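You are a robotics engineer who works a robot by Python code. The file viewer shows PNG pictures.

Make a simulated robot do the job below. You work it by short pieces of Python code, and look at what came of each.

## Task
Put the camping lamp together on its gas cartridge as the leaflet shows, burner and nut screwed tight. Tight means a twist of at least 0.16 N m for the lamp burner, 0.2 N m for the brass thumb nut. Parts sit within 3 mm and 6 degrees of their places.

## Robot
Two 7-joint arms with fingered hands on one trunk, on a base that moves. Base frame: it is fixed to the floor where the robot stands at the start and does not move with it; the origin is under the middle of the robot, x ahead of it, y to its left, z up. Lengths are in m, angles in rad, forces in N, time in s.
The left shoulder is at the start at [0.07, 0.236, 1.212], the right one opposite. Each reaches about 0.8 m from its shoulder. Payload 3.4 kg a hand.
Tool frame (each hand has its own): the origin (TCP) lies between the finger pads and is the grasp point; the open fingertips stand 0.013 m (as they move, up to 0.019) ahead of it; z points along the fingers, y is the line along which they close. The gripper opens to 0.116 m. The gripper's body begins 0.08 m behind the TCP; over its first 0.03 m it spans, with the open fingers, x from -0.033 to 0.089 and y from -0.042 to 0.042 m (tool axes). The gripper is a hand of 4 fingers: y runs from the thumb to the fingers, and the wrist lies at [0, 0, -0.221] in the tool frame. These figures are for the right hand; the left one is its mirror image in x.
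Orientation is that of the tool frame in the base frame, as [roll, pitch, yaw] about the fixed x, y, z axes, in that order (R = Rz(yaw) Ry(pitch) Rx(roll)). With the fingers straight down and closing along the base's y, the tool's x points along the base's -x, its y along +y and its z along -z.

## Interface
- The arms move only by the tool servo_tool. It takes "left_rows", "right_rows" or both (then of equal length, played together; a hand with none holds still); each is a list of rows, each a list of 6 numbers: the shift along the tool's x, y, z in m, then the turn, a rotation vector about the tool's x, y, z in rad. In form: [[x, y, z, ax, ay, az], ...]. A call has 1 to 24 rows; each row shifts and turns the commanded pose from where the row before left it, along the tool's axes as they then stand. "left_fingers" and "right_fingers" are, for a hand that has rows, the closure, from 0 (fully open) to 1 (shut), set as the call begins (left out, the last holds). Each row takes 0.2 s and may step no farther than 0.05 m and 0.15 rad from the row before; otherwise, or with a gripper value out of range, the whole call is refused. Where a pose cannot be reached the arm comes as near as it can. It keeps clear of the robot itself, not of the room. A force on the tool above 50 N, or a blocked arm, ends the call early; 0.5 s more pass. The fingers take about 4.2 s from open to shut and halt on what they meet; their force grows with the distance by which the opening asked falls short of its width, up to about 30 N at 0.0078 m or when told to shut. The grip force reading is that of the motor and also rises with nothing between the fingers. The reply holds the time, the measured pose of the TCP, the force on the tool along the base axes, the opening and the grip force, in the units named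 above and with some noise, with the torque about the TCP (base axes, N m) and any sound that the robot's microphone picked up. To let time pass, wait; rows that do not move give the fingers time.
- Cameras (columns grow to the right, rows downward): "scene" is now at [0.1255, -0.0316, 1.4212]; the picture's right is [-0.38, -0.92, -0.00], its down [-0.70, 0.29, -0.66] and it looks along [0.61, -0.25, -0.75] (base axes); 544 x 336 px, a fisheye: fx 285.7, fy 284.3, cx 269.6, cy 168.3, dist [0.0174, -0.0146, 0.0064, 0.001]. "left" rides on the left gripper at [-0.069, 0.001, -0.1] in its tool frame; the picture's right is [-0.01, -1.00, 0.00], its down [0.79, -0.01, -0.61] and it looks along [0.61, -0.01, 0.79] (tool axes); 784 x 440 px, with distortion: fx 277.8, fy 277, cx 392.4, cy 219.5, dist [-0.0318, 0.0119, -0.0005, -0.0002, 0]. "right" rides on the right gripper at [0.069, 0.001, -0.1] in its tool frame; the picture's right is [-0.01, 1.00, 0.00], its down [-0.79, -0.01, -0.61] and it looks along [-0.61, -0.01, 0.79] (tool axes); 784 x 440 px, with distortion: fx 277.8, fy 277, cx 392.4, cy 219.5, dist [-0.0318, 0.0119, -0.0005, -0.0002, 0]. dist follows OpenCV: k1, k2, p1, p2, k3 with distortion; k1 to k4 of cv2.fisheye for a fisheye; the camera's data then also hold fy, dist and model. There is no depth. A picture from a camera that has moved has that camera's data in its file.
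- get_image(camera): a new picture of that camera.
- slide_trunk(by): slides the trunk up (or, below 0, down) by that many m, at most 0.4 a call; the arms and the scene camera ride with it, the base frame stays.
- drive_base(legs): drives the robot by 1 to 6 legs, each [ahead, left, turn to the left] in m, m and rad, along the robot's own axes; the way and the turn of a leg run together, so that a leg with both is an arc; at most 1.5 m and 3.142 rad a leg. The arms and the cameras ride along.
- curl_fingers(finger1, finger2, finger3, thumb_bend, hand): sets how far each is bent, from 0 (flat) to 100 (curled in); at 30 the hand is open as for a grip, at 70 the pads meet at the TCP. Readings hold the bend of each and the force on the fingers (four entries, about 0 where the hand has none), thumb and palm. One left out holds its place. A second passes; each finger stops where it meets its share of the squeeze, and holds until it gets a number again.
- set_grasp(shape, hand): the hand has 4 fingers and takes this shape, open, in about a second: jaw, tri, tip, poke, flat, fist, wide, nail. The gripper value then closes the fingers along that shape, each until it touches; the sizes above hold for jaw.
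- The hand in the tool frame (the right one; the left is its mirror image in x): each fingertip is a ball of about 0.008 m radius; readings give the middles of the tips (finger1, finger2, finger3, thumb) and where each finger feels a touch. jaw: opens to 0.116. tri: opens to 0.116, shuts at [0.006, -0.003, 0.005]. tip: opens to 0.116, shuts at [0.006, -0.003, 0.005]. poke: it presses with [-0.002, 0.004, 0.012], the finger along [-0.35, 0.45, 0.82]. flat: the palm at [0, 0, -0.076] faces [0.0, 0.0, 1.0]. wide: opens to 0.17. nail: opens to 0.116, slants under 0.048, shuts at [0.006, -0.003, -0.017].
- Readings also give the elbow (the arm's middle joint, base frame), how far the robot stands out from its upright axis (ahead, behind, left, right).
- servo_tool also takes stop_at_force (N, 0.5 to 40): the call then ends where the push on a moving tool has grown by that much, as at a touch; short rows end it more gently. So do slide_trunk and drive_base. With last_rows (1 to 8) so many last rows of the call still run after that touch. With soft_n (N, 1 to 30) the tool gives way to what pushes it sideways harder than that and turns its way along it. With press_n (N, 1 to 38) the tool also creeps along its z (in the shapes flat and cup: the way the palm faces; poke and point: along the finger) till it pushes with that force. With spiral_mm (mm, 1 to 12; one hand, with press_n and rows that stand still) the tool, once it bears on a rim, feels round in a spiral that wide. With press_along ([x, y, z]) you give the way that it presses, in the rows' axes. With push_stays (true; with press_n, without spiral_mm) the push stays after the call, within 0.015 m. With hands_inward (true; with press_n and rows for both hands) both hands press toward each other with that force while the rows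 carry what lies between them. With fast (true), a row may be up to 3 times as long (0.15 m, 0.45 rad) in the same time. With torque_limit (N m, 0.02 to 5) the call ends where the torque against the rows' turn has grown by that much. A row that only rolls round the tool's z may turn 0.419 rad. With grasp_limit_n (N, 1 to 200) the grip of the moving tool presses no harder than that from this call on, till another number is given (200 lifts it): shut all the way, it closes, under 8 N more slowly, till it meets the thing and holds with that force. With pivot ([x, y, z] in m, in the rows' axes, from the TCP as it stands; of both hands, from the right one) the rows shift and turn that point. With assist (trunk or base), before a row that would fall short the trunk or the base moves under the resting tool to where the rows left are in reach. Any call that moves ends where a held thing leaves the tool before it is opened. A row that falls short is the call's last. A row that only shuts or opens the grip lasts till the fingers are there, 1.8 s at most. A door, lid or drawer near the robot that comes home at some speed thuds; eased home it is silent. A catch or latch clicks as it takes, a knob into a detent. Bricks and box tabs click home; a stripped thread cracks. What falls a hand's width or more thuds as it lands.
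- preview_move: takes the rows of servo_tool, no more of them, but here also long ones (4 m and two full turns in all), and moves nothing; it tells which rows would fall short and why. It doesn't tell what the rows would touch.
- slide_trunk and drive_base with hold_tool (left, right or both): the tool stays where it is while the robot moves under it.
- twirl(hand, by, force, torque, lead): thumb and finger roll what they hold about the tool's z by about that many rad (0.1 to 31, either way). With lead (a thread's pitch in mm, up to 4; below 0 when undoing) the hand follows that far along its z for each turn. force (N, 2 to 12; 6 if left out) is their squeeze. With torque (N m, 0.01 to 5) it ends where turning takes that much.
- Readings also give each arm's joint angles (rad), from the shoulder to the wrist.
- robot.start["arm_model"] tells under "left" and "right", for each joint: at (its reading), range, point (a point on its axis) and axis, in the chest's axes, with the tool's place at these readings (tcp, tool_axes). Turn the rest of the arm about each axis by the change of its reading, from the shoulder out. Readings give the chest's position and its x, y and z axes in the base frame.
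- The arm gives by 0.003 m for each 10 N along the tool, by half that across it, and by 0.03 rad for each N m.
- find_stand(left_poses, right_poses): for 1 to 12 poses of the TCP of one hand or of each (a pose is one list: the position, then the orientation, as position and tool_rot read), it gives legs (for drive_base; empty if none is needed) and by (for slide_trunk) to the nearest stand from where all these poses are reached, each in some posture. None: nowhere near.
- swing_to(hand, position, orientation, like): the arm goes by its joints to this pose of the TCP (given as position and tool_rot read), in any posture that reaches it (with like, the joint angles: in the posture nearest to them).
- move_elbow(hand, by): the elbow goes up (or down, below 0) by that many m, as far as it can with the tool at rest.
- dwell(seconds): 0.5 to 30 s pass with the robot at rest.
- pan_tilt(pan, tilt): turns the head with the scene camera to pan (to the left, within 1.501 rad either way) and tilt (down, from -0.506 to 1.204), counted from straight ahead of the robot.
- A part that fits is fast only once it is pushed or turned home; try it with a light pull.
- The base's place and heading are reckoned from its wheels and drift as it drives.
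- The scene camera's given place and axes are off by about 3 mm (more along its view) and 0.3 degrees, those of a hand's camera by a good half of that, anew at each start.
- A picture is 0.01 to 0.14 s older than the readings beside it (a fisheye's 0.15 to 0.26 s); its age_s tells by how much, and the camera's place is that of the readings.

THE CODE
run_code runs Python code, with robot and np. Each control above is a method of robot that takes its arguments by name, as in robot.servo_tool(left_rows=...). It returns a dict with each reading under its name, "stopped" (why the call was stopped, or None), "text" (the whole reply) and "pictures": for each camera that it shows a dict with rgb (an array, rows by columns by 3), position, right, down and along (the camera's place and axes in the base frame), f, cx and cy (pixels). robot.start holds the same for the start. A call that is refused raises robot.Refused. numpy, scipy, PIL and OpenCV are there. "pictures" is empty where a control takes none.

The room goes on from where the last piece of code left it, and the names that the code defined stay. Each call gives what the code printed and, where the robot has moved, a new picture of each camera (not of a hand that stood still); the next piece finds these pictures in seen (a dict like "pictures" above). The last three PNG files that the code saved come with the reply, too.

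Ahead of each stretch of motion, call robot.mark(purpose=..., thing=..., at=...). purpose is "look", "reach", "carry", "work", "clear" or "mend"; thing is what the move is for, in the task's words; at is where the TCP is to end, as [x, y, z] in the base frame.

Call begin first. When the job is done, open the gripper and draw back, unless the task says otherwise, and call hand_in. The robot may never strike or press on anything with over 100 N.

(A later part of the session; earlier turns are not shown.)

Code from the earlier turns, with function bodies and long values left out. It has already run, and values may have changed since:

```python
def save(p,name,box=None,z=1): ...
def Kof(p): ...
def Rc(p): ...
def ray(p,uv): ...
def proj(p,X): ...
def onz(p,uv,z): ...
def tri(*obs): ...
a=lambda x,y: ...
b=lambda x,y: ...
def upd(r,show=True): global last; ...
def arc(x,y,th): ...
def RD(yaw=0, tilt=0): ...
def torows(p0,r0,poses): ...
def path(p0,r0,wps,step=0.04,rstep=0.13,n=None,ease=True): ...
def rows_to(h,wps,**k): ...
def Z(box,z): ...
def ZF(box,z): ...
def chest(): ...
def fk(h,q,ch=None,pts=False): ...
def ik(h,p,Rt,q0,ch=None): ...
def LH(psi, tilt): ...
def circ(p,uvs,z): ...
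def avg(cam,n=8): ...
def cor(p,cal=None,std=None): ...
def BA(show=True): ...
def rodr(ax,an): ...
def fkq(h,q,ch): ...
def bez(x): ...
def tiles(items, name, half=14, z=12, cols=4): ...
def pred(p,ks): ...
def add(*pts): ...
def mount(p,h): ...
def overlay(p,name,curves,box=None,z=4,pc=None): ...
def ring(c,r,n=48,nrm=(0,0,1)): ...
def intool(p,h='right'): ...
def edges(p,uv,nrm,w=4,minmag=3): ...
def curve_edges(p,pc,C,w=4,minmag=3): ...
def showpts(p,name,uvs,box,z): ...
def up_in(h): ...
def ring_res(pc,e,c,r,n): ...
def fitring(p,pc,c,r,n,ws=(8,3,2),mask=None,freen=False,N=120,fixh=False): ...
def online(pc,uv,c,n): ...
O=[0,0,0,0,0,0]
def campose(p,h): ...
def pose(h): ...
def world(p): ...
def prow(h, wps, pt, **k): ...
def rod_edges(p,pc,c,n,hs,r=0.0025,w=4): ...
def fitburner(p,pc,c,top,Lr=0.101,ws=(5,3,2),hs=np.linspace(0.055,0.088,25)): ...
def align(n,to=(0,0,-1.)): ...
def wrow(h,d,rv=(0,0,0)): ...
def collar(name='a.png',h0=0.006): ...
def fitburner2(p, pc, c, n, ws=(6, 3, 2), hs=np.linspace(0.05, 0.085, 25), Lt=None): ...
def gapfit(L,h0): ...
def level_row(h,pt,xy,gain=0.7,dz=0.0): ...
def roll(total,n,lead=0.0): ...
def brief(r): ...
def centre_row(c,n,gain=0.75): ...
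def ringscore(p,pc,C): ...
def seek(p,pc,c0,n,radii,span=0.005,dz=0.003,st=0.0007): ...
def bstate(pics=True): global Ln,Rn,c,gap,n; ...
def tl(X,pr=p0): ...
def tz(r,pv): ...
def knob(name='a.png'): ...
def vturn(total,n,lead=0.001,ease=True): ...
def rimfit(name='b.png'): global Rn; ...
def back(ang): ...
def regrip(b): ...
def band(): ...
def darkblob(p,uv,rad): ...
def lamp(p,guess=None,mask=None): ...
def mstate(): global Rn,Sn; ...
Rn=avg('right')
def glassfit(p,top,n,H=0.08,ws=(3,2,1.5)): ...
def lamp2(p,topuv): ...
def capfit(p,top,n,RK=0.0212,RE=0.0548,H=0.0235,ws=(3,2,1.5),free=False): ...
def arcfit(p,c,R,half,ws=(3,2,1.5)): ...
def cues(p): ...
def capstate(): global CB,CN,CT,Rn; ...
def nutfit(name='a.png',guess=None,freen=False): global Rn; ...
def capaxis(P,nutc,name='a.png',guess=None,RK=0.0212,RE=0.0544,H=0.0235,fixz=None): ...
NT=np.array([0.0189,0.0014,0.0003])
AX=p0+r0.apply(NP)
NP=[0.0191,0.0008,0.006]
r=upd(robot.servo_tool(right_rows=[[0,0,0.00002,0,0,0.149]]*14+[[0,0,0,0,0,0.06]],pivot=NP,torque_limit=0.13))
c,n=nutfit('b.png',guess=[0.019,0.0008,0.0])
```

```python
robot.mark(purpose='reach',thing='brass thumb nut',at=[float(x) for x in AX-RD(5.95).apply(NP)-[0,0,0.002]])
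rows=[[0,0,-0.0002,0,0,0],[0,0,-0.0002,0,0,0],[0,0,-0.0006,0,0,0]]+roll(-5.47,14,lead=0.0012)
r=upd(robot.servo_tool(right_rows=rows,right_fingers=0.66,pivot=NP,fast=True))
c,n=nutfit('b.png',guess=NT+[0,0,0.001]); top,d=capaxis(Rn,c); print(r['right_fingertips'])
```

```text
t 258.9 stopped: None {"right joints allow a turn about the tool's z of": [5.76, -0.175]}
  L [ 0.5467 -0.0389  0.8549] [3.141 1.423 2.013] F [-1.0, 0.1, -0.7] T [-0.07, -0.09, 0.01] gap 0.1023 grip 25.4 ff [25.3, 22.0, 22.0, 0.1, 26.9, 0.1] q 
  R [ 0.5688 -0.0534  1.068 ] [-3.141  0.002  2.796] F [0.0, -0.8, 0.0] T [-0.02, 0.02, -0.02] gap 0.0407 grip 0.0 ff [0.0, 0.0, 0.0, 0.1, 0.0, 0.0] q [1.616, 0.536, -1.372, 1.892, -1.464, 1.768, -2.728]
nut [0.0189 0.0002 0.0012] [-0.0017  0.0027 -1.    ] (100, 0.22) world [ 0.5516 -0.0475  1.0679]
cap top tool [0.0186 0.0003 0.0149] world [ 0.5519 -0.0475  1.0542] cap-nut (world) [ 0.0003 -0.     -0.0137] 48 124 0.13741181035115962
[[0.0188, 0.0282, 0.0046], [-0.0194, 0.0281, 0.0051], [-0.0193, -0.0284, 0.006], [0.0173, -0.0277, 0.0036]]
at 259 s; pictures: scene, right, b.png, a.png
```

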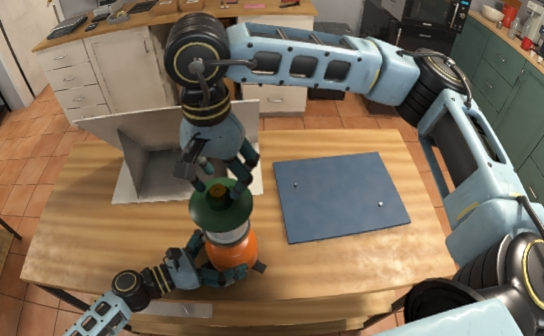

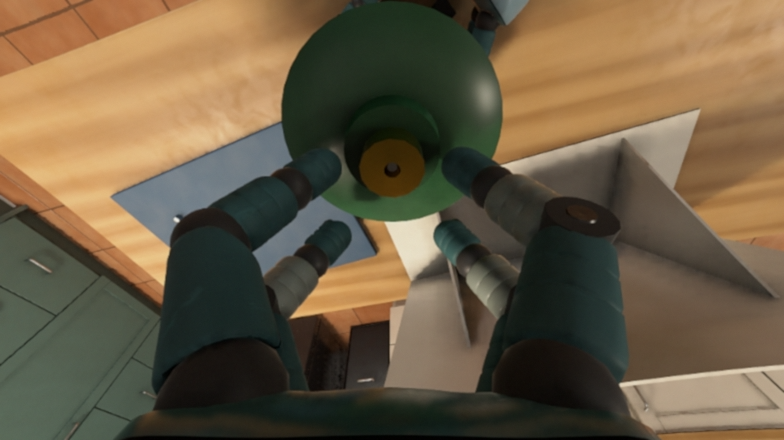

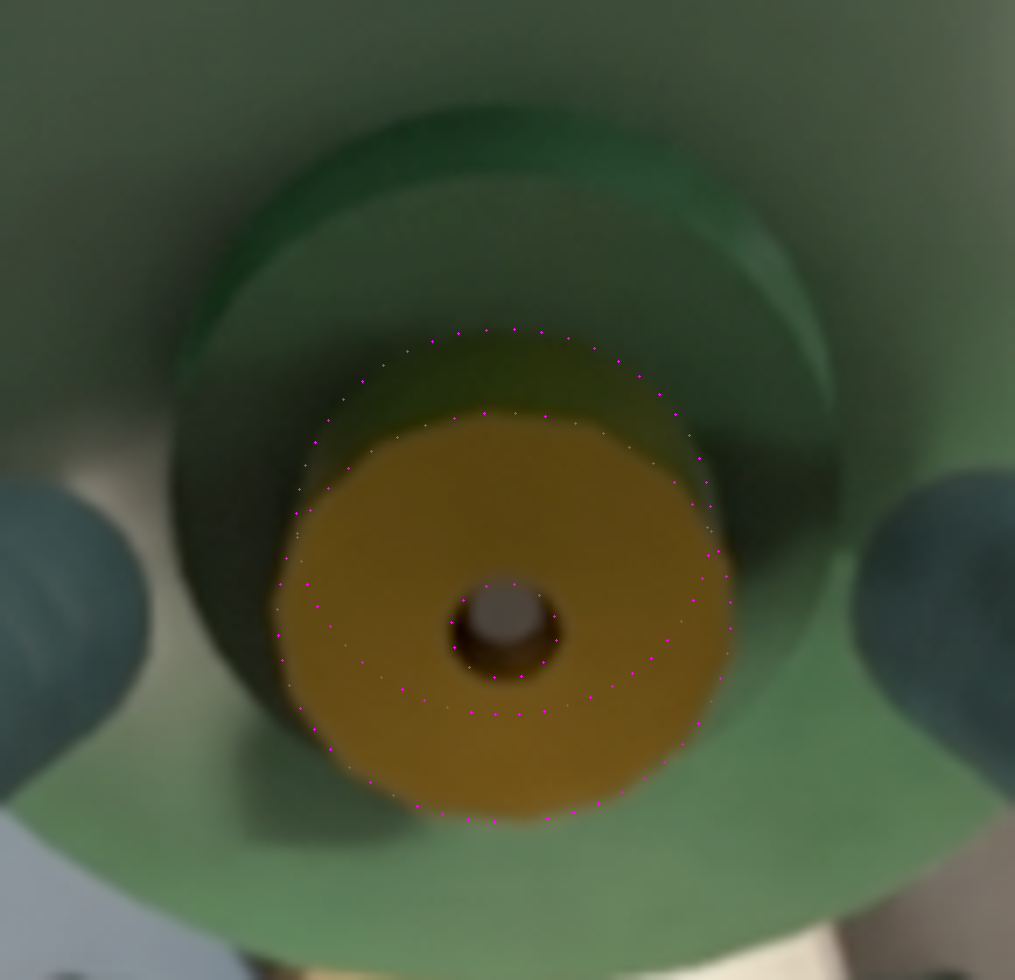

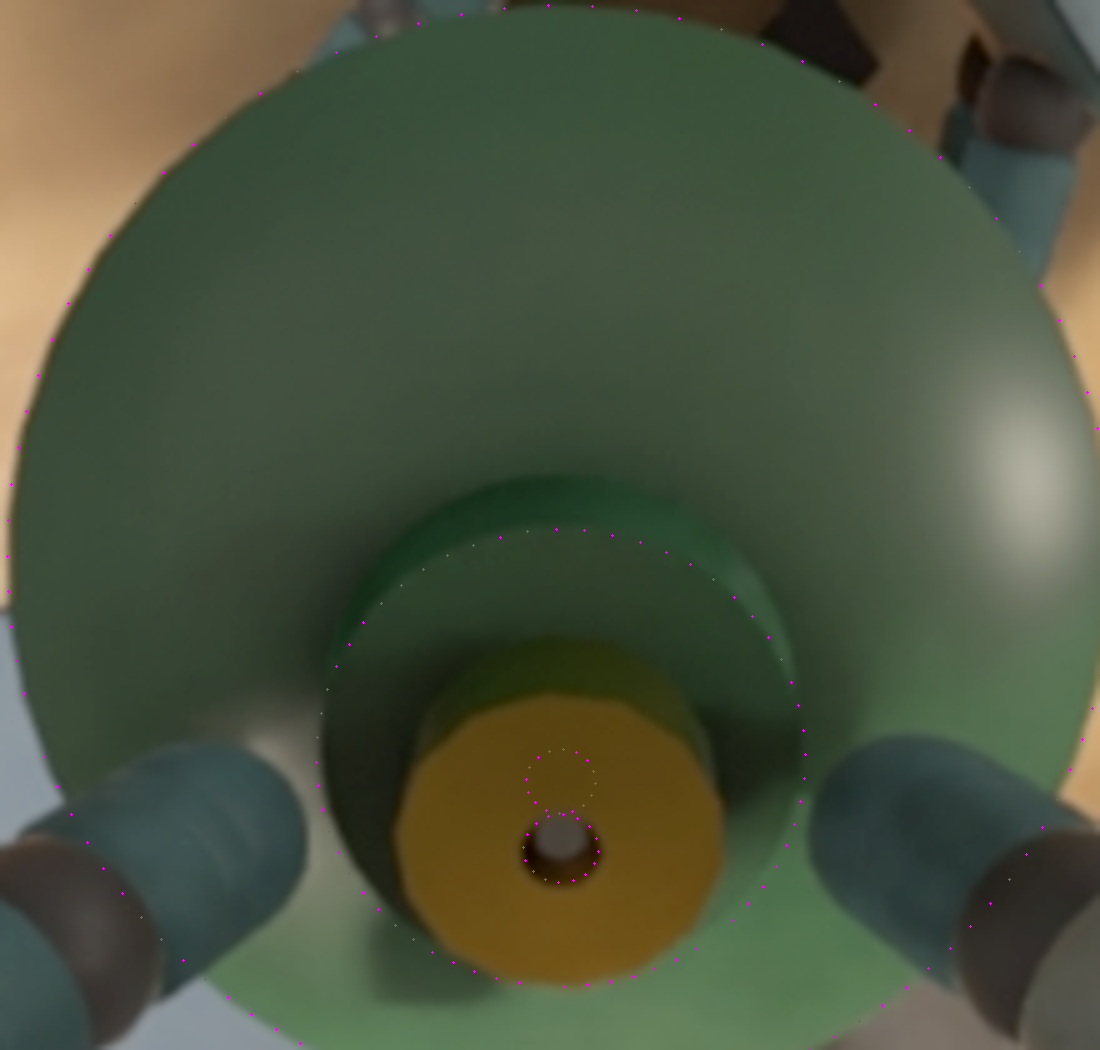

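```python
r=upd(robot.servo_tool(right_rows=[O]*6,right_fingers=1.0,grasp_limit_n=26))
NP=[0.0189,0.0003,0.006]; print(tz(r,NP))
robot.mark(purpose='work',thing='brass thumb nut',at=[float(x) for x in AX-RD(3.0).apply(NP)-[0,0,0.003]])
r=upd(robot.servo_tool(right_rows=[[0,0,0,0,0,0.05]]+[[0,0,0.00002,0,0,0.11]]*23,pivot=NP,torque_limit=0.13))
print(tz(r,NP), [ (k,v) for k,v in r.items() if 'sound' in k or 'stopped' in k])
c,n=nutfit('b.png',guess=[0.019,0.0003,0.001]); top,d=capaxis(Rn,c); print(r['right_fingertips'])
```

```text
t 262.0 stopped: None {'left_mean force': [-1.09, 0.18, -1.24], 'right_mean force': [-0.03, -0.13, 0.04], 'right_touch': [[0.0177, 0.0123, 0.0039], None, None, [0.0193, -0.0113, 0.0028]], "right joints allow a turn about the tool's z of": [5.76, -0.175]}
  L [ 0.5467 -0.0389  0.8549] [3.141 1.423 2.013] F [-0.8, 0.7, -1.4] T [-0.04, -0.06, -0.04] gap 0.1023 grip 25.2 ff [25.3, 22.0, 22.0, 0.1, 26.9, 0.1] q 
  R [ 0.5688 -0.0534  1.0675] [3.141 0.002 2.794] F [-0.5, -0.7, -0.1] T [0.01, -0.04, 0.04] gap 0.0139 grip 25.7 ff [23.3, 0.1, 0.0, 0.0, 23.7, 0.0] q [1.616, 0.538, -1.374, 1.894, -1.468, 1.766, -2.726]
(np.float64(0.038), -0.04)
t 267.4 stopped: None {'right_touch': [[0.0176, 0.0124, 0.0039], None, None, [0.0193, -0.0127, 0.0033]], "right joints allow a turn about the tool's z of": [3.142, -2.967]}
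  L [ 0.5467 -0.0393  0.8551] [3.135 1.422 2.006] F [-2.5, -1.2, 2.1] T [-0.1, -0.08, -0.07] gap 0.1023 grip 25.1 ff [24.8, 21.9, 21.8, 0.0, 27.8, 0.0] q 
  R [ 0.5338 -0.051   1.0655] [-3.141  0.004  0.218] F [2.9, 1.1, 0.6] T [-0.02, -0.01, 0.04] gap 0.0139 grip 25.8 ff [24.1, 0.1, 0.0, 0.1, 24.1, 0.0] q [1.696, 0.536, -1.447, 1.998, -1.393, 1.695, -0.04]
(np.float64(0.031), -0.07) [('stopped', None)]
nut [0.0188 0.0003 0.0007] [-0.0038  0.0006 -1.    ] (87, 0.23) world [ 0.551  -0.0496  1.067 ]
cap top tool [0.0184 0.0002 0.014 ] world [ 0.5506 -0.0496  1.0537] cap-nut (world) [-0.0005 -0.     -0.0133] 47 125 0.25285809095491907
[[0.0198, 0.0177, 0.0041], [-0.0188, 0.0049, 0.0041], [-0.0192, -0.005, 0.0044], [0.0179, -0.0153, 0.0028]]
at 267 s; pictures: scene, right, b.png, a.png
```

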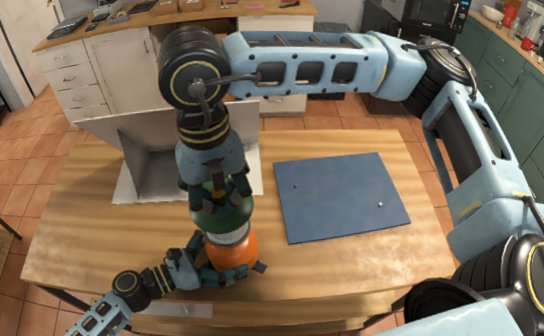

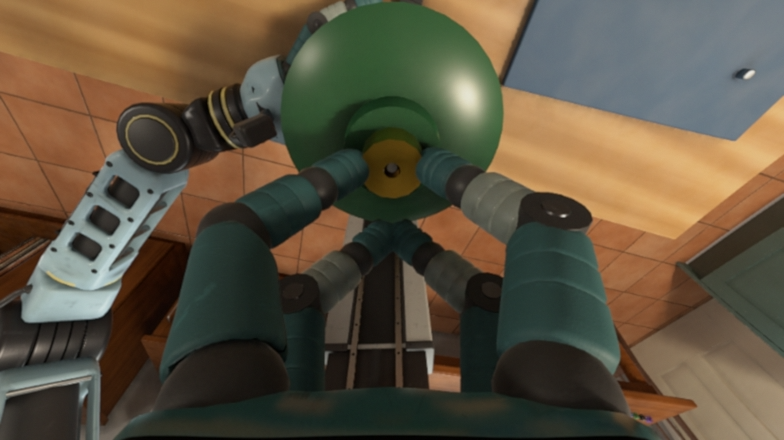

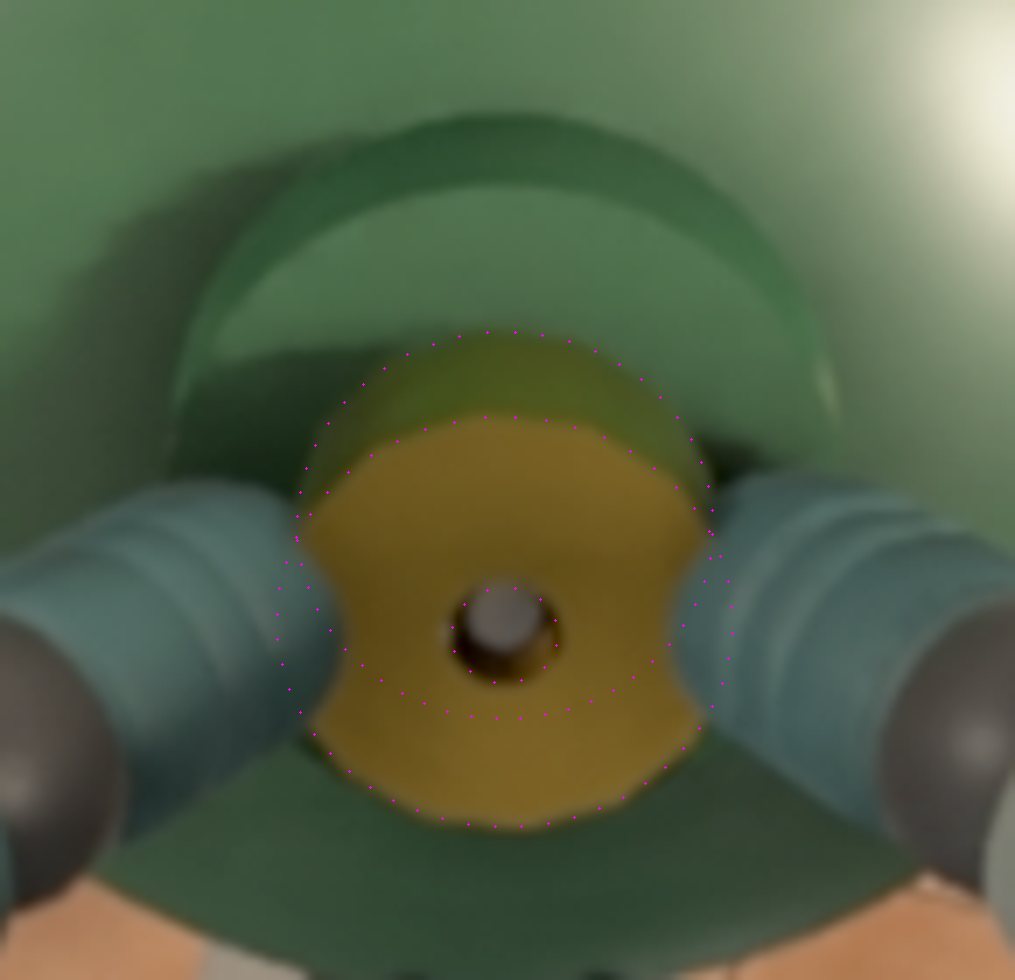

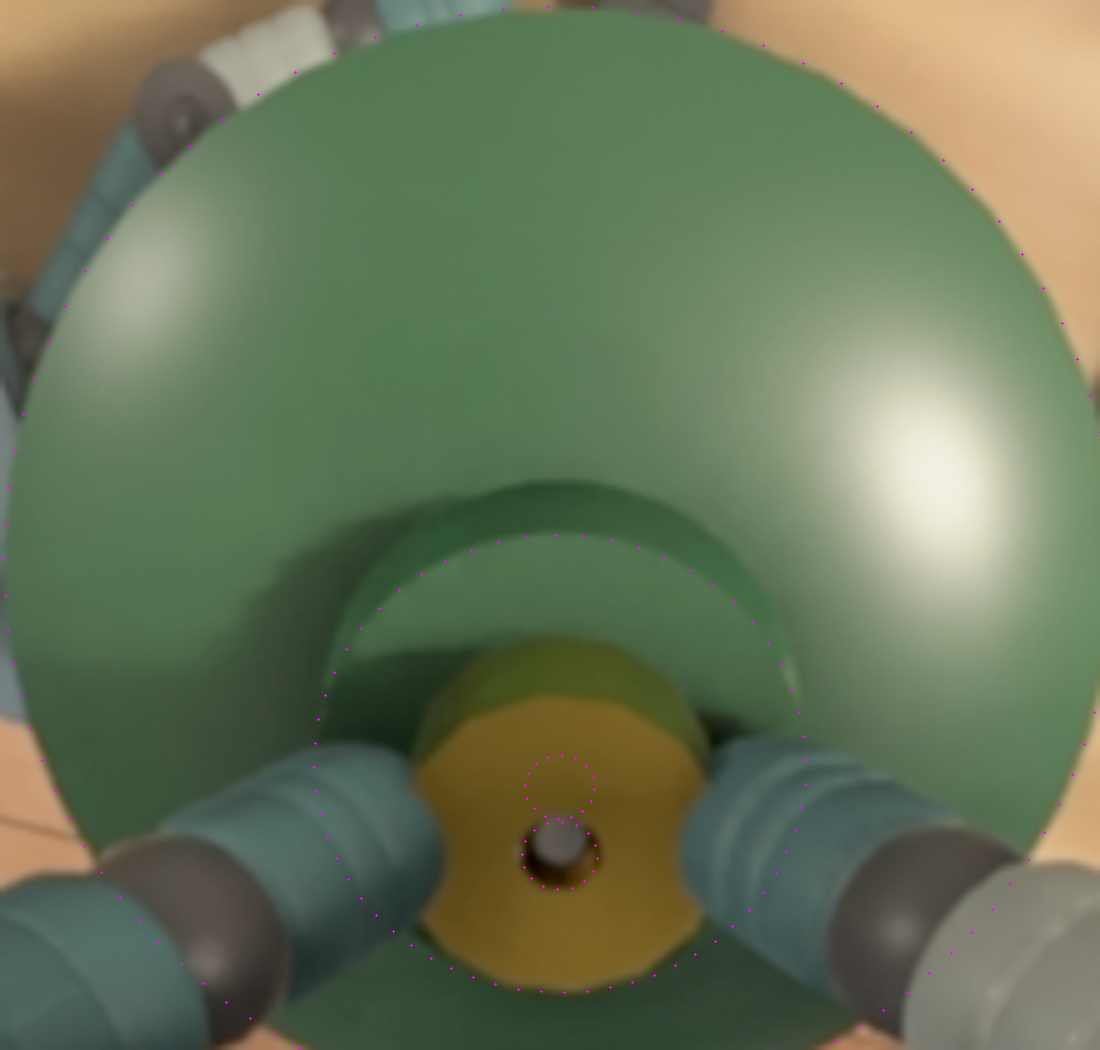

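```python
r=upd(robot.servo_tool(right_rows=[[0,0,0.00002,0,0,0.115]]*23+[[0,0,0,0,0,0.06]],pivot=NP,torque_limit=0.13))
print(tz(r,NP), [ (k,v) for k,v in r.items() if 'sound' in k or 'stopped' in k])
c,n=nutfit('b.png',guess=[0.019,0.0003,0.001]); top,d=capaxis(Rn,c); print(r['right_fingertips'])
```

```text
t 272.6 stopped: None {'right_touch': [[0.0181, 0.0124, 0.0038], None, None, [0.0179, -0.012, 0.0032]], "right joints allow a turn about the tool's z of": [0.524, -5.411]}
  L [ 0.547  -0.0389  0.8551] [-3.118  1.423  2.036] F [0.1, 0.7, 0.7] T [-0.16, 0.04, -0.04] gap 0.1023 grip 25.2 ff [25.5, 22.3, 21.3, 0.1, 27.1, 0.1] q 
  R [ 0.5664 -0.0366  1.0669] [ 3.136  0.004 -2.485] F [-1.1, -0.5, -0.7] T [0.07, -0.07, 0.05] gap 0.0138 grip 26.2 ff [24.3, 0.0, 0.0, 0.1, 24.1, 0.1] q [1.85, 0.492, -1.628, 1.848, -1.316, 1.569, 2.531]
(np.float64(0.055), -0.04) [('stopped', None)]
nut [0.0188 0.0003 0.0011] [-0.0055  0.0062 -1.    ] (77, 0.24) world [ 0.5521 -0.0483  1.0664]
cap top tool [0.0185 0.0002 0.0138] world [ 0.5523 -0.0481  1.0536] cap-nut (world) [ 0.0002  0.0002 -0.0127] 44 122 0.22582931434487152
[[0.0198, 0.0177, 0.0041], [-0.0188, 0.0049, 0.0041], [-0.0192, -0.005, 0.0044], [0.0179, -0.017, 0.0029]]
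at 273 s; pictures: scene, right, b.png, a.png
```

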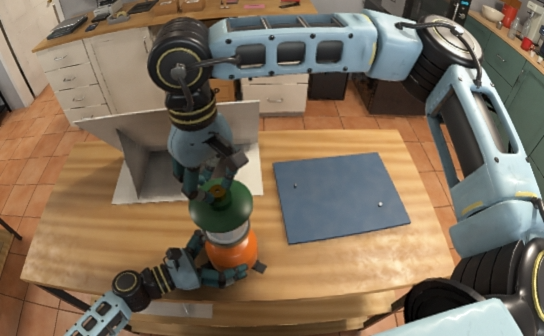

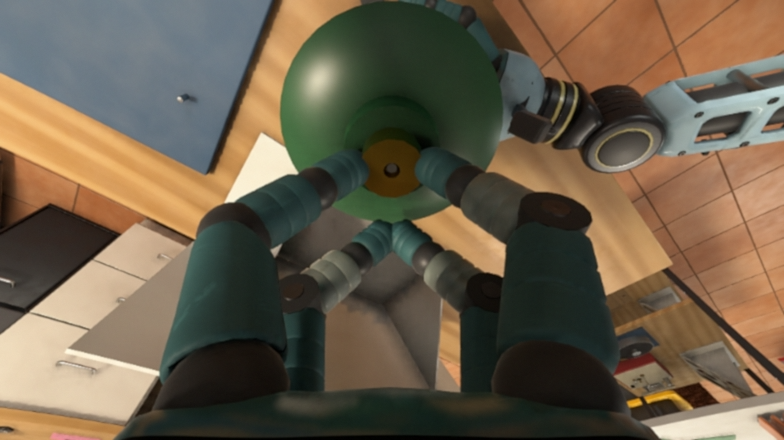

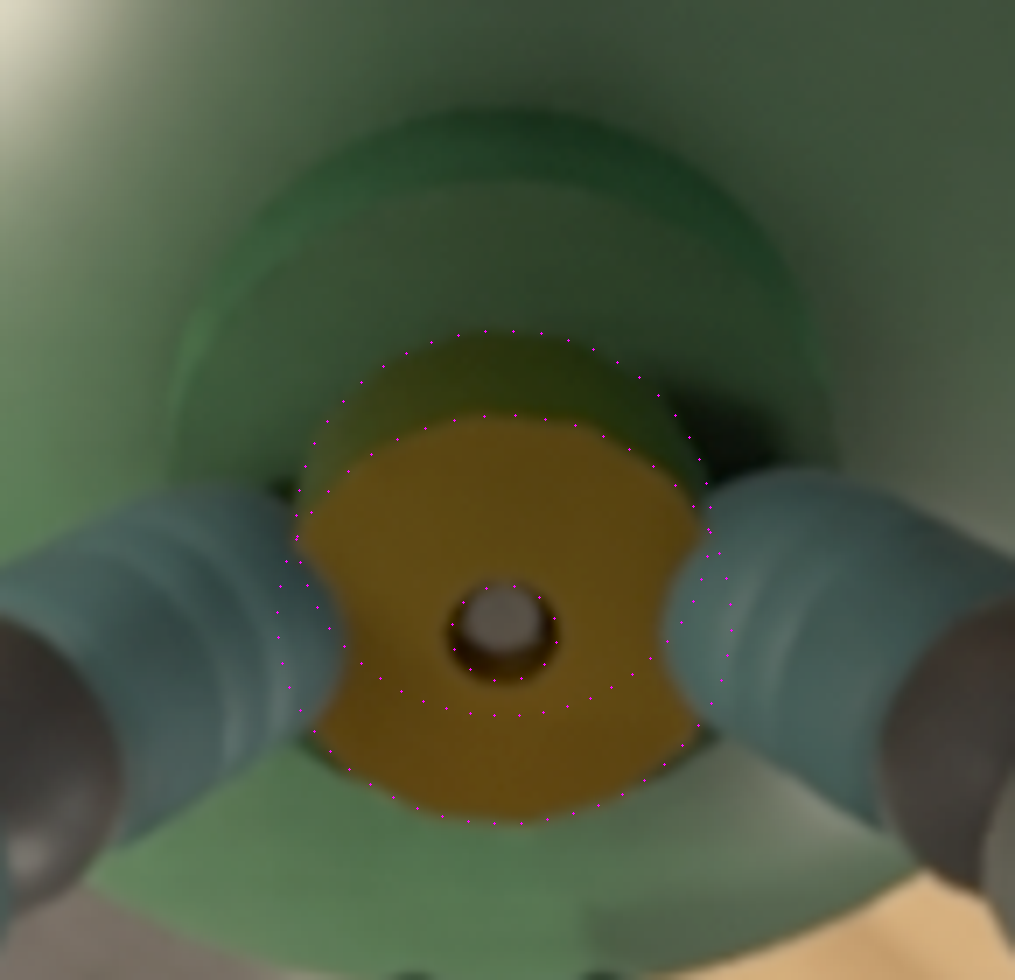

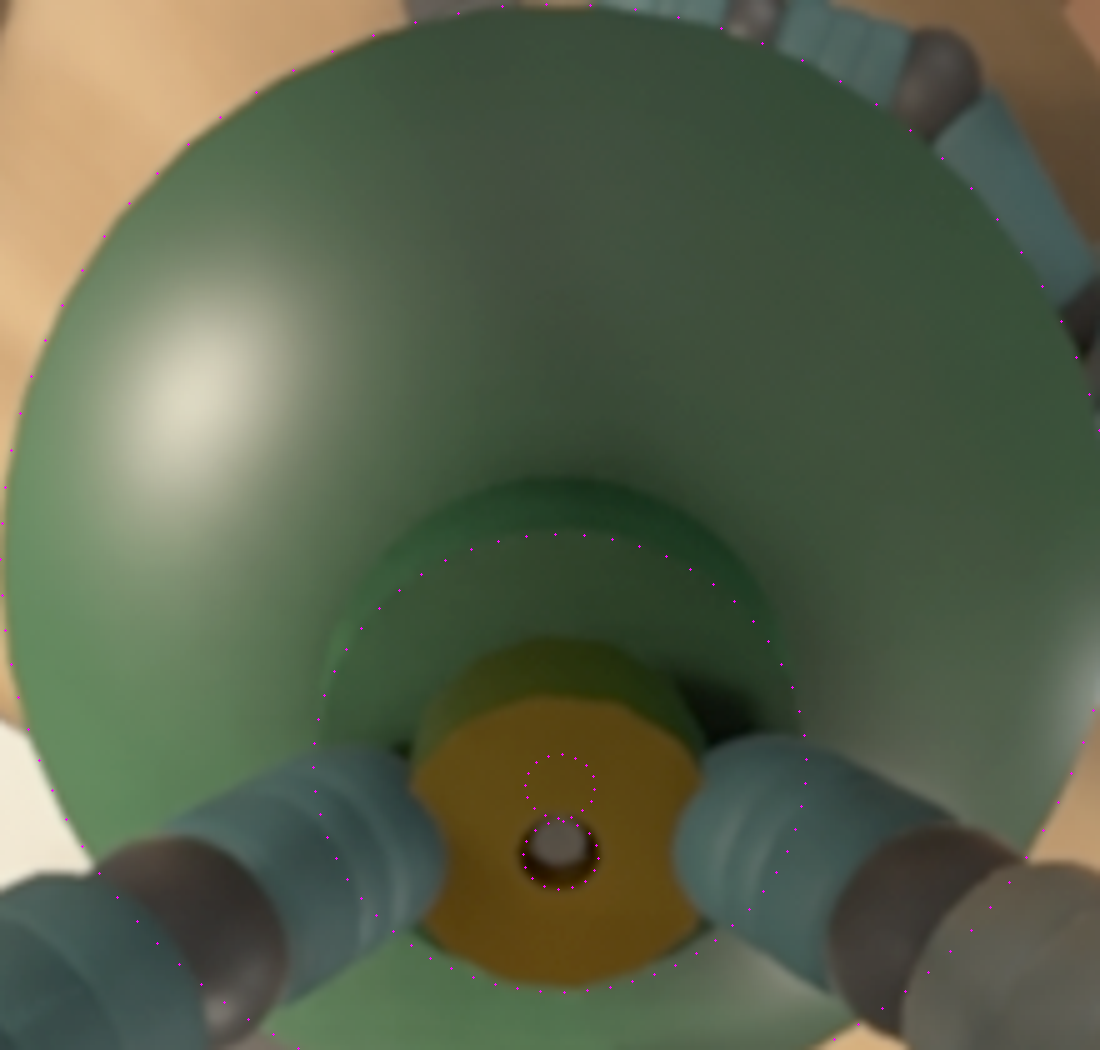

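```python
robot.mark(purpose='reach',thing='brass thumb nut',at=[float(x) for x in AX-RD(5.95).apply(NP)-[0,0,0.003]])
rows=[O,O]+roll(-5.28,14)
r=upd(robot.servo_tool(right_rows=rows,right_fingers=0.66,pivot=NP,fast=True))
c,n=nutfit('b.png',guess=[0.019,0.0003,0.0]); top,d=capaxis(Rn,c); print(r['right_fingertips'])
```

```text
t 277.6 stopped: None {"right joints allow a turn about the tool's z of": [5.76, -0.175]}
  L [ 0.547  -0.0389  0.855 ] [-3.127  1.421  2.027] F [0.2, 0.3, 0.0] T [-0.13, -0.04, -0.06] gap 0.1023 grip 25.0 ff [25.6, 22.3, 21.2, 0.1, 27.1, 0.0] q 
  R [ 0.5706 -0.0547  1.0678] [-3.14  -0.001  2.791] F [0.0, 0.1, -1.0] T [-0.01, -0.01, -0.01] gap 0.0385 grip 0.1 ff [0.0, 0.0, 0.0, 0.1, 0.0, 0.1] q [1.599, 0.539, -1.363, 1.892, -1.475, 1.773, -2.728]
nut [0.0198 0.001  0.0025] [ 0.0022 -0.0013 -1.    ] (107, 0.23) world [ 0.5512 -0.0489  1.0663]
cap top tool [0.0196 0.001  0.0153] world [ 0.5514 -0.049   1.0535] cap-nut (world) [ 0.0002 -0.0001 -0.0128] 48 116 0.14214445626113706
[[0.0185, 0.0283, 0.0049], [-0.0201, 0.028, 0.0048], [-0.0197, -0.0284, 0.0054], [0.0181, -0.0266, 0.0057]]
at 278 s; pictures: scene, right, b.png, a.png
```

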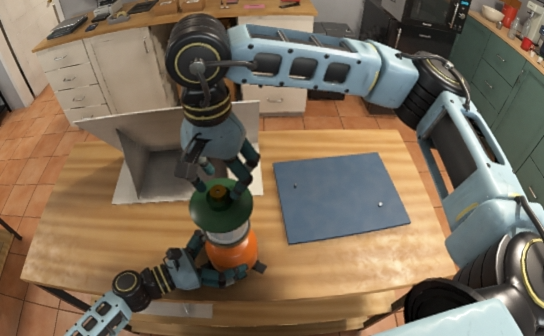

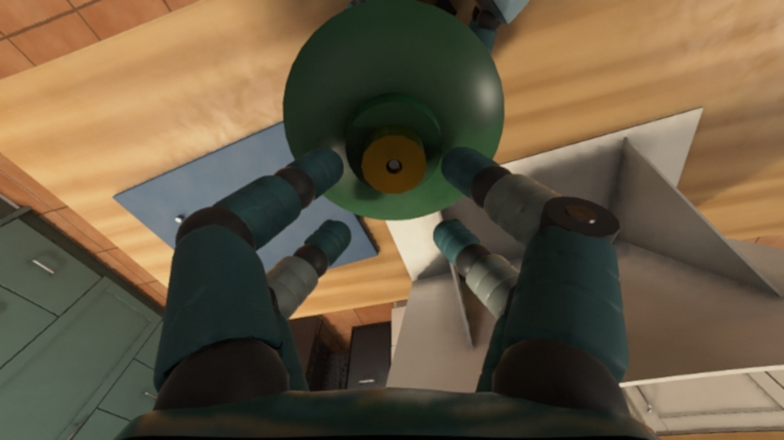

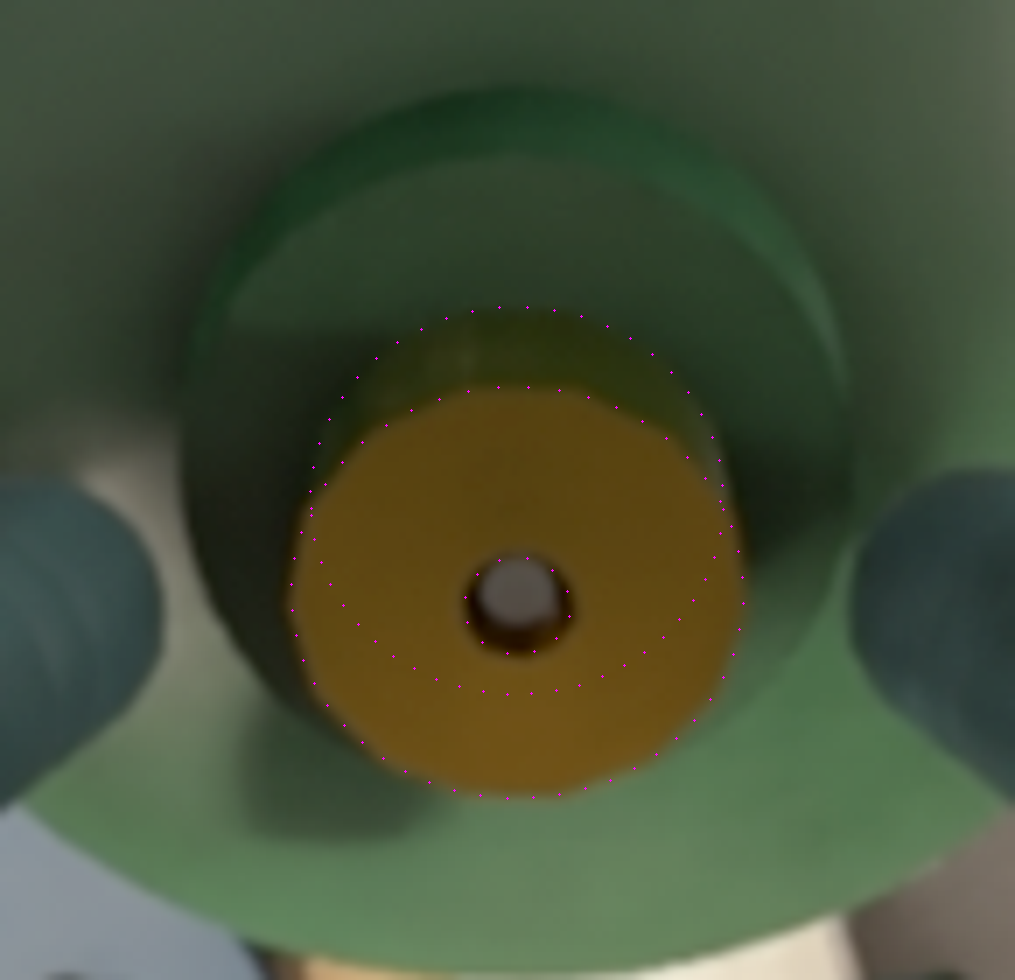

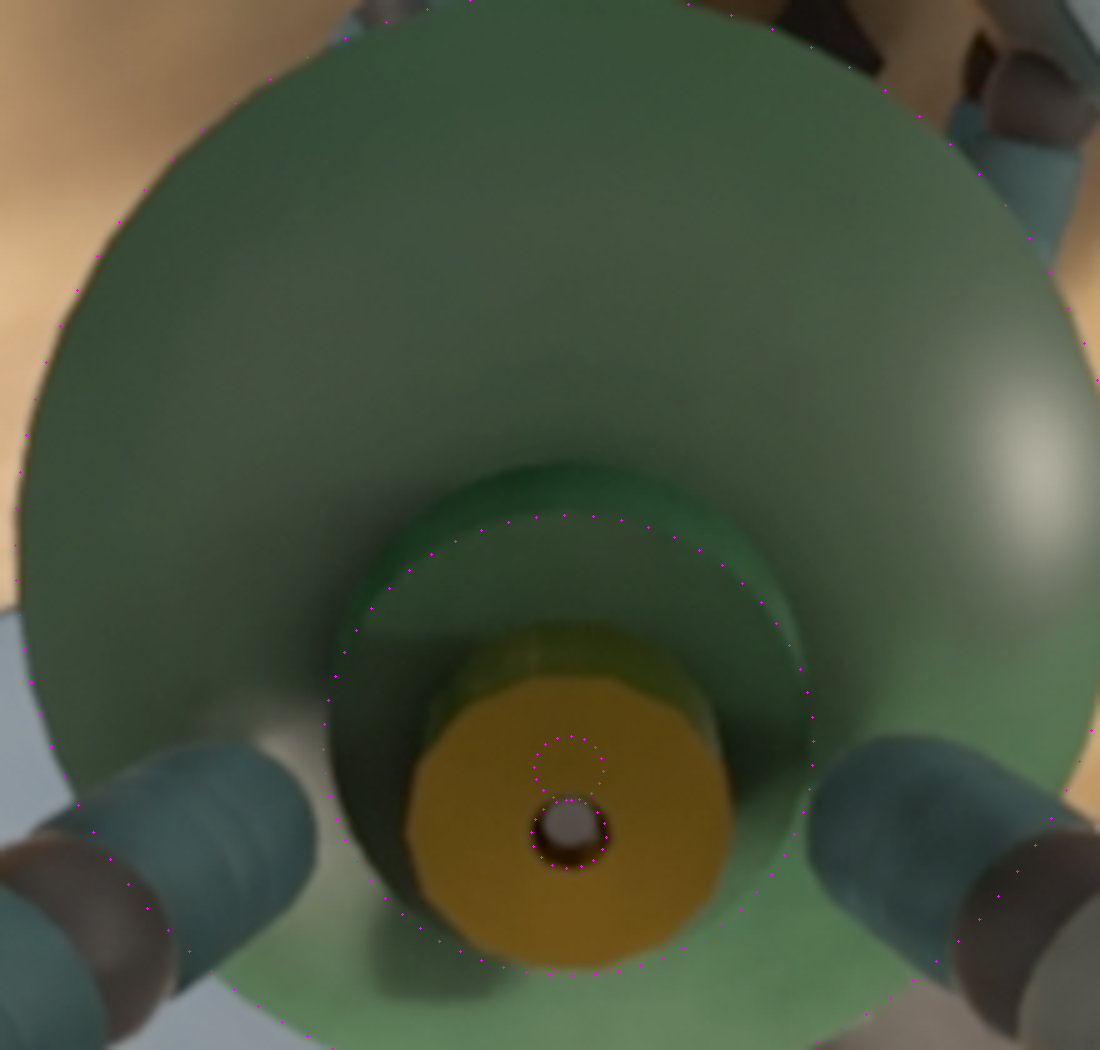

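```python
r=upd(robot.servo_tool(right_rows=[[0.0007,0.0003,0.0021,0,0,0]]+[O]*7,right_fingers=1.0,grasp_limit_n=26))
c,n=nutfit('b.png',guess=[0.019,0.0006,0.0004]); top,d=capaxis(Rn,c); print(r['right_fingertips'])
NP=[float(c[0]),float(c[1]),0.006]; print(tz(r,NP))
ok=np.linalg.norm(r['right_mean force'])<3 and min(r['right_finger forces'][0],r['right_finger forces'][4])>10 and abs(c[0]-0.019)<0.001
if ok:
    robot.mark(purpose='work',thing='brass thumb nut',at=[float(x) for x in AX-RD(3.0).apply(NP)-[0,0,0.003]])
    r=upd(robot.servo_tool(right_rows=[[0,0,0,0,0,0.05]]+[[0,0,0.00002,0,0,0.11]]*23,pivot=NP,torque_limit=0.13))
    print(tz(r,NP), [ (k,v) for k,v in r.items() if 'sound' in k or 'stopped' in k])
    c,n=nutfit('b.png',guess=[0.019,0.0003,0.0005]); top,d=capaxis(Rn,c); print(r['right_fingertips'])
```

```text
t 279.9 stopped: None {'left_mean force': [0.4, 0.54, -0.61], 'right_mean force': [-0.02, -0.19, 0.0], 'right_touch': [[0.0173, 0.0136, 0.0043], None, None, [0.0189, -0.0123, 0.0031]], "right joints allow a turn about the tool's z of": [5.76, -0.175]}
  L [ 0.547  -0.0389  0.8549] [3.14  1.423 2.013] F [-0.2, 0.9, -0.7] T [-0.07, -0.06, -0.04] gap 0.1023 grip 24.7 ff [25.5, 22.2, 21.5, 0.0, 26.8, 0.1] q 
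  R [ 0.5693 -0.0546  1.0648] [-3.14  -0.001  2.791] F [0.7, 0.5, 0.2] T [0.03, -0.08, 0.02] gap 0.0147 grip 25.9 ff [22.1, 0.0, 0.0, 0.0, 22.0, 0.1] q [1.597, 0.539, -1.368, 1.897, -1.48, 1.768, -2.724]
nut [ 0.0188  0.0009 -0.0004] [ 0.0003 -0.0014 -1.    ] (76, 0.21) world [ 0.5521 -0.0493  1.0654]
cap top tool [0.0186 0.0008 0.0125] world [ 0.5522 -0.0495  1.0525] cap-nut (world) [ 0.0001 -0.0002 -0.0129] 48 126 0.24780616285940987
[[0.0185, 0.0183, 0.0045], [-0.0192, 0.0047, 0.003], [-0.0188, -0.004, 0.0039], [0.0181, -0.0164, 0.0024]]
(np.float64(0.017), -0.04)
t 285.3 stopped: None {'right_touch': [[0.0181, 0.0134, 0.0054], None, None, [0.0194, -0.0109, 0.0035]], "right joints allow a turn about the tool's z of": [3.84, -2.967]}
  L [ 0.5465 -0.0388  0.8552] [3.105 1.423 1.978] F [-2.4, 0.8, 0.0] T [-0.05, -0.23, -0.03] gap 0.1023 grip 24.8 ff [24.9, 21.8, 21.8, 0.0, 27.5, 0.1] q 
  R [ 0.5318 -0.0492  1.0651] [3.137 0.003 0.208] F [1.5, -1.8, -0.4] T [-0.1, 0.01, 0.05] gap 0.0146 grip 26.3 ff [26.6, 0.1, 0.0, 0.1, 22.2, 0.0] q [1.689, 0.527, -1.445, 1.997, -1.4, 1.7, -0.024]
(np.float64(0.088), -0.03) [('stopped', None)]
nut [ 0.0189  0.0011 -0.0005] [-0.0037  0.0038 -1.    ] (85, 0.22) world [ 0.5503 -0.0483  1.0659]
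cap top tool [0.0225 0.001  0.011 ] world [ 0.5537 -0.0475  1.0544] cap-nut (world) [ 0.0035  0.0008 -0.0115] 46 86 0.4788092547689887
[[0.0185, 0.0183, 0.0045], [-0.019, 0.0056, 0.0044], [-0.0188, -0.004, 0.0039], [0.0181, -0.0164, 0.0024]]
at 285 s; pictures: scene, right, b.png, a.png
```

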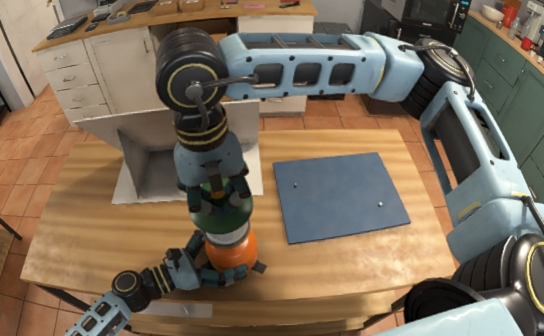

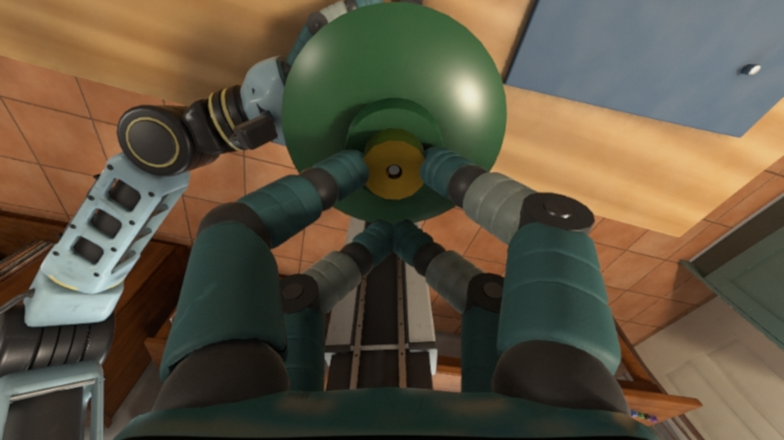

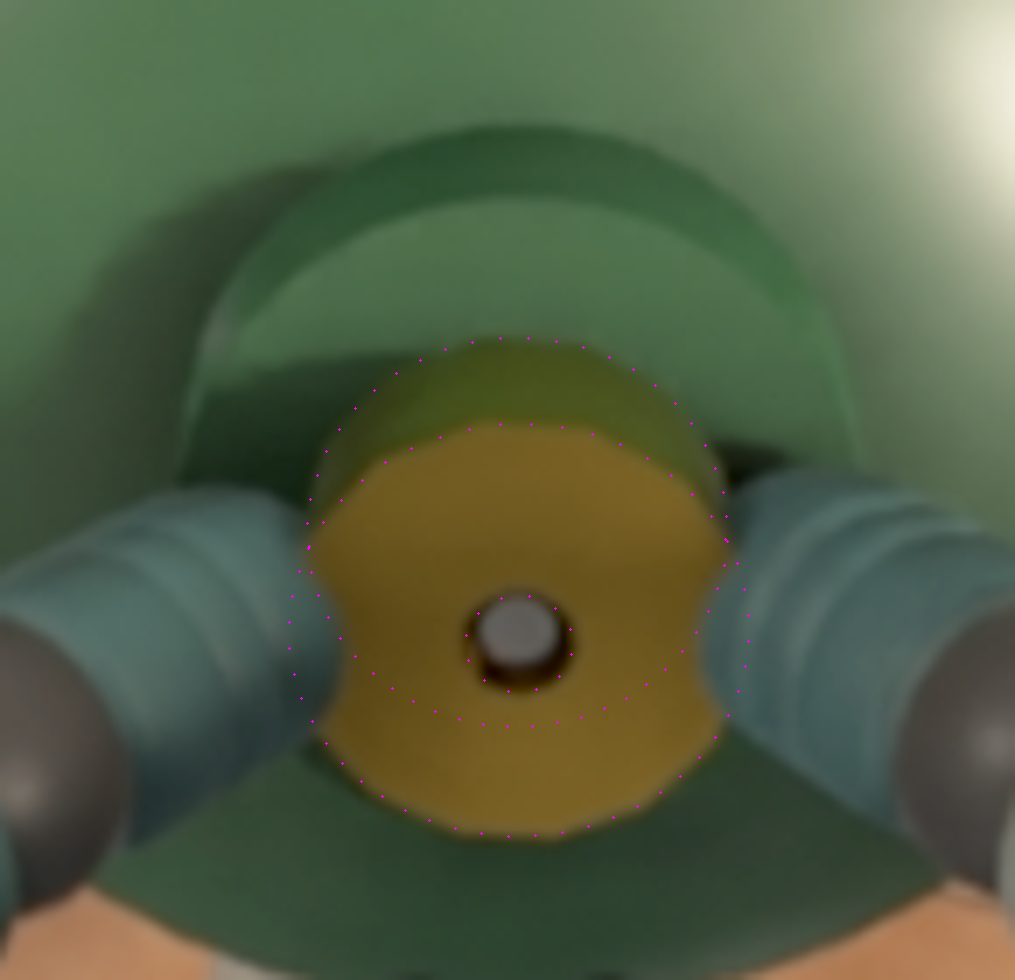

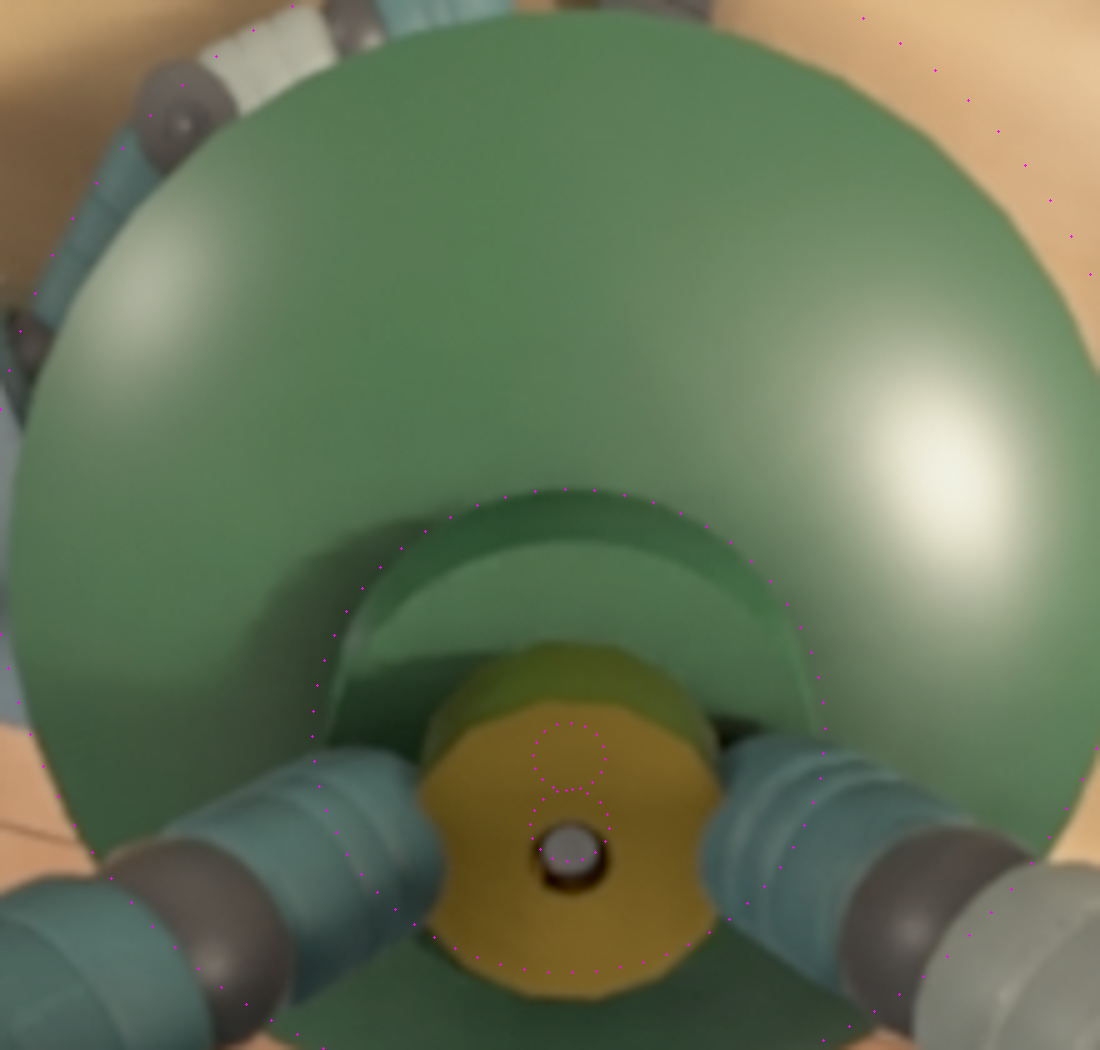

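```python
r=upd(robot.servo_tool(right_rows=[[0,0,0.000014,0,0,0.10]]*24,pivot=NP,torque_limit=0.12))
print(tz(r,NP), [ (k,v) for k,v in r.items() if 'sound' in k or 'stopped' in k])
c,n=nutfit('b.png',guess=[0.019,0.0006,0.0]); top,d=capaxis(Rn,c,guess=c+[0,0,0.0125]); print(r['right_fingertips'])
```

```text
t 287.8 stopped: stopped in row 9 (right hand): the torque grew by the amount asked; the commanded pose is now the measured one {'right_touch': [[0.0191, 0.0123, 0.0039], None, None, [0.0192, -0.0124, 0.0026]], "right joints allow a turn about the tool's z of": [2.967, -3.665]}
  L [ 0.5467 -0.0388  0.8549] [3.139 1.423 2.007] F [-0.7, -0.1, -1.3] T [-0.08, -0.04, -0.06] gap 0.1023 grip 25.5 ff [25.1, 21.8, 21.8, 0.0, 27.2, 0.0] q 
  R [ 0.536  -0.0375  1.0642] [ 3.137  0.008 -0.524] F [1.0, 0.1, 1.1] T [-0.01, 0.03, 0.12] gap 0.0143 grip 26.0 ff [23.2, 0.1, 0.1, 0.0, 23.8, 0.0] q [1.744, 0.49, -1.499, 1.943, -1.368, 1.655, 0.689]
(np.float64(0.108), -0.06) [('stopped', 'stopped in row 9 (right hand): the torque grew by the amount asked; the commanded pose is now the measured one'), ('stopped in row 9 (right hand)', 'the torque grew by the amount asked; the commanded pose is now the measured one')]
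nut [ 0.0191  0.0008 -0.0007] [-0.0072  0.0046 -1.    ] (89, 0.23) world [ 0.5515 -0.0492  1.0653]
cap top tool [0.0183 0.0011 0.012 ] world [ 0.5505 -0.0491  1.0527] cap-nut (world) [-0.001   0.0001 -0.0126] 46 125 0.21081047397700803
[[0.0185, 0.0183, 0.0045], [-0.019, 0.0056, 0.0044], [-0.0188, -0.004, 0.0039], [0.0181, -0.0164, 0.0024]]
at 288 s; pictures: scene, right, b.png, a.png
```

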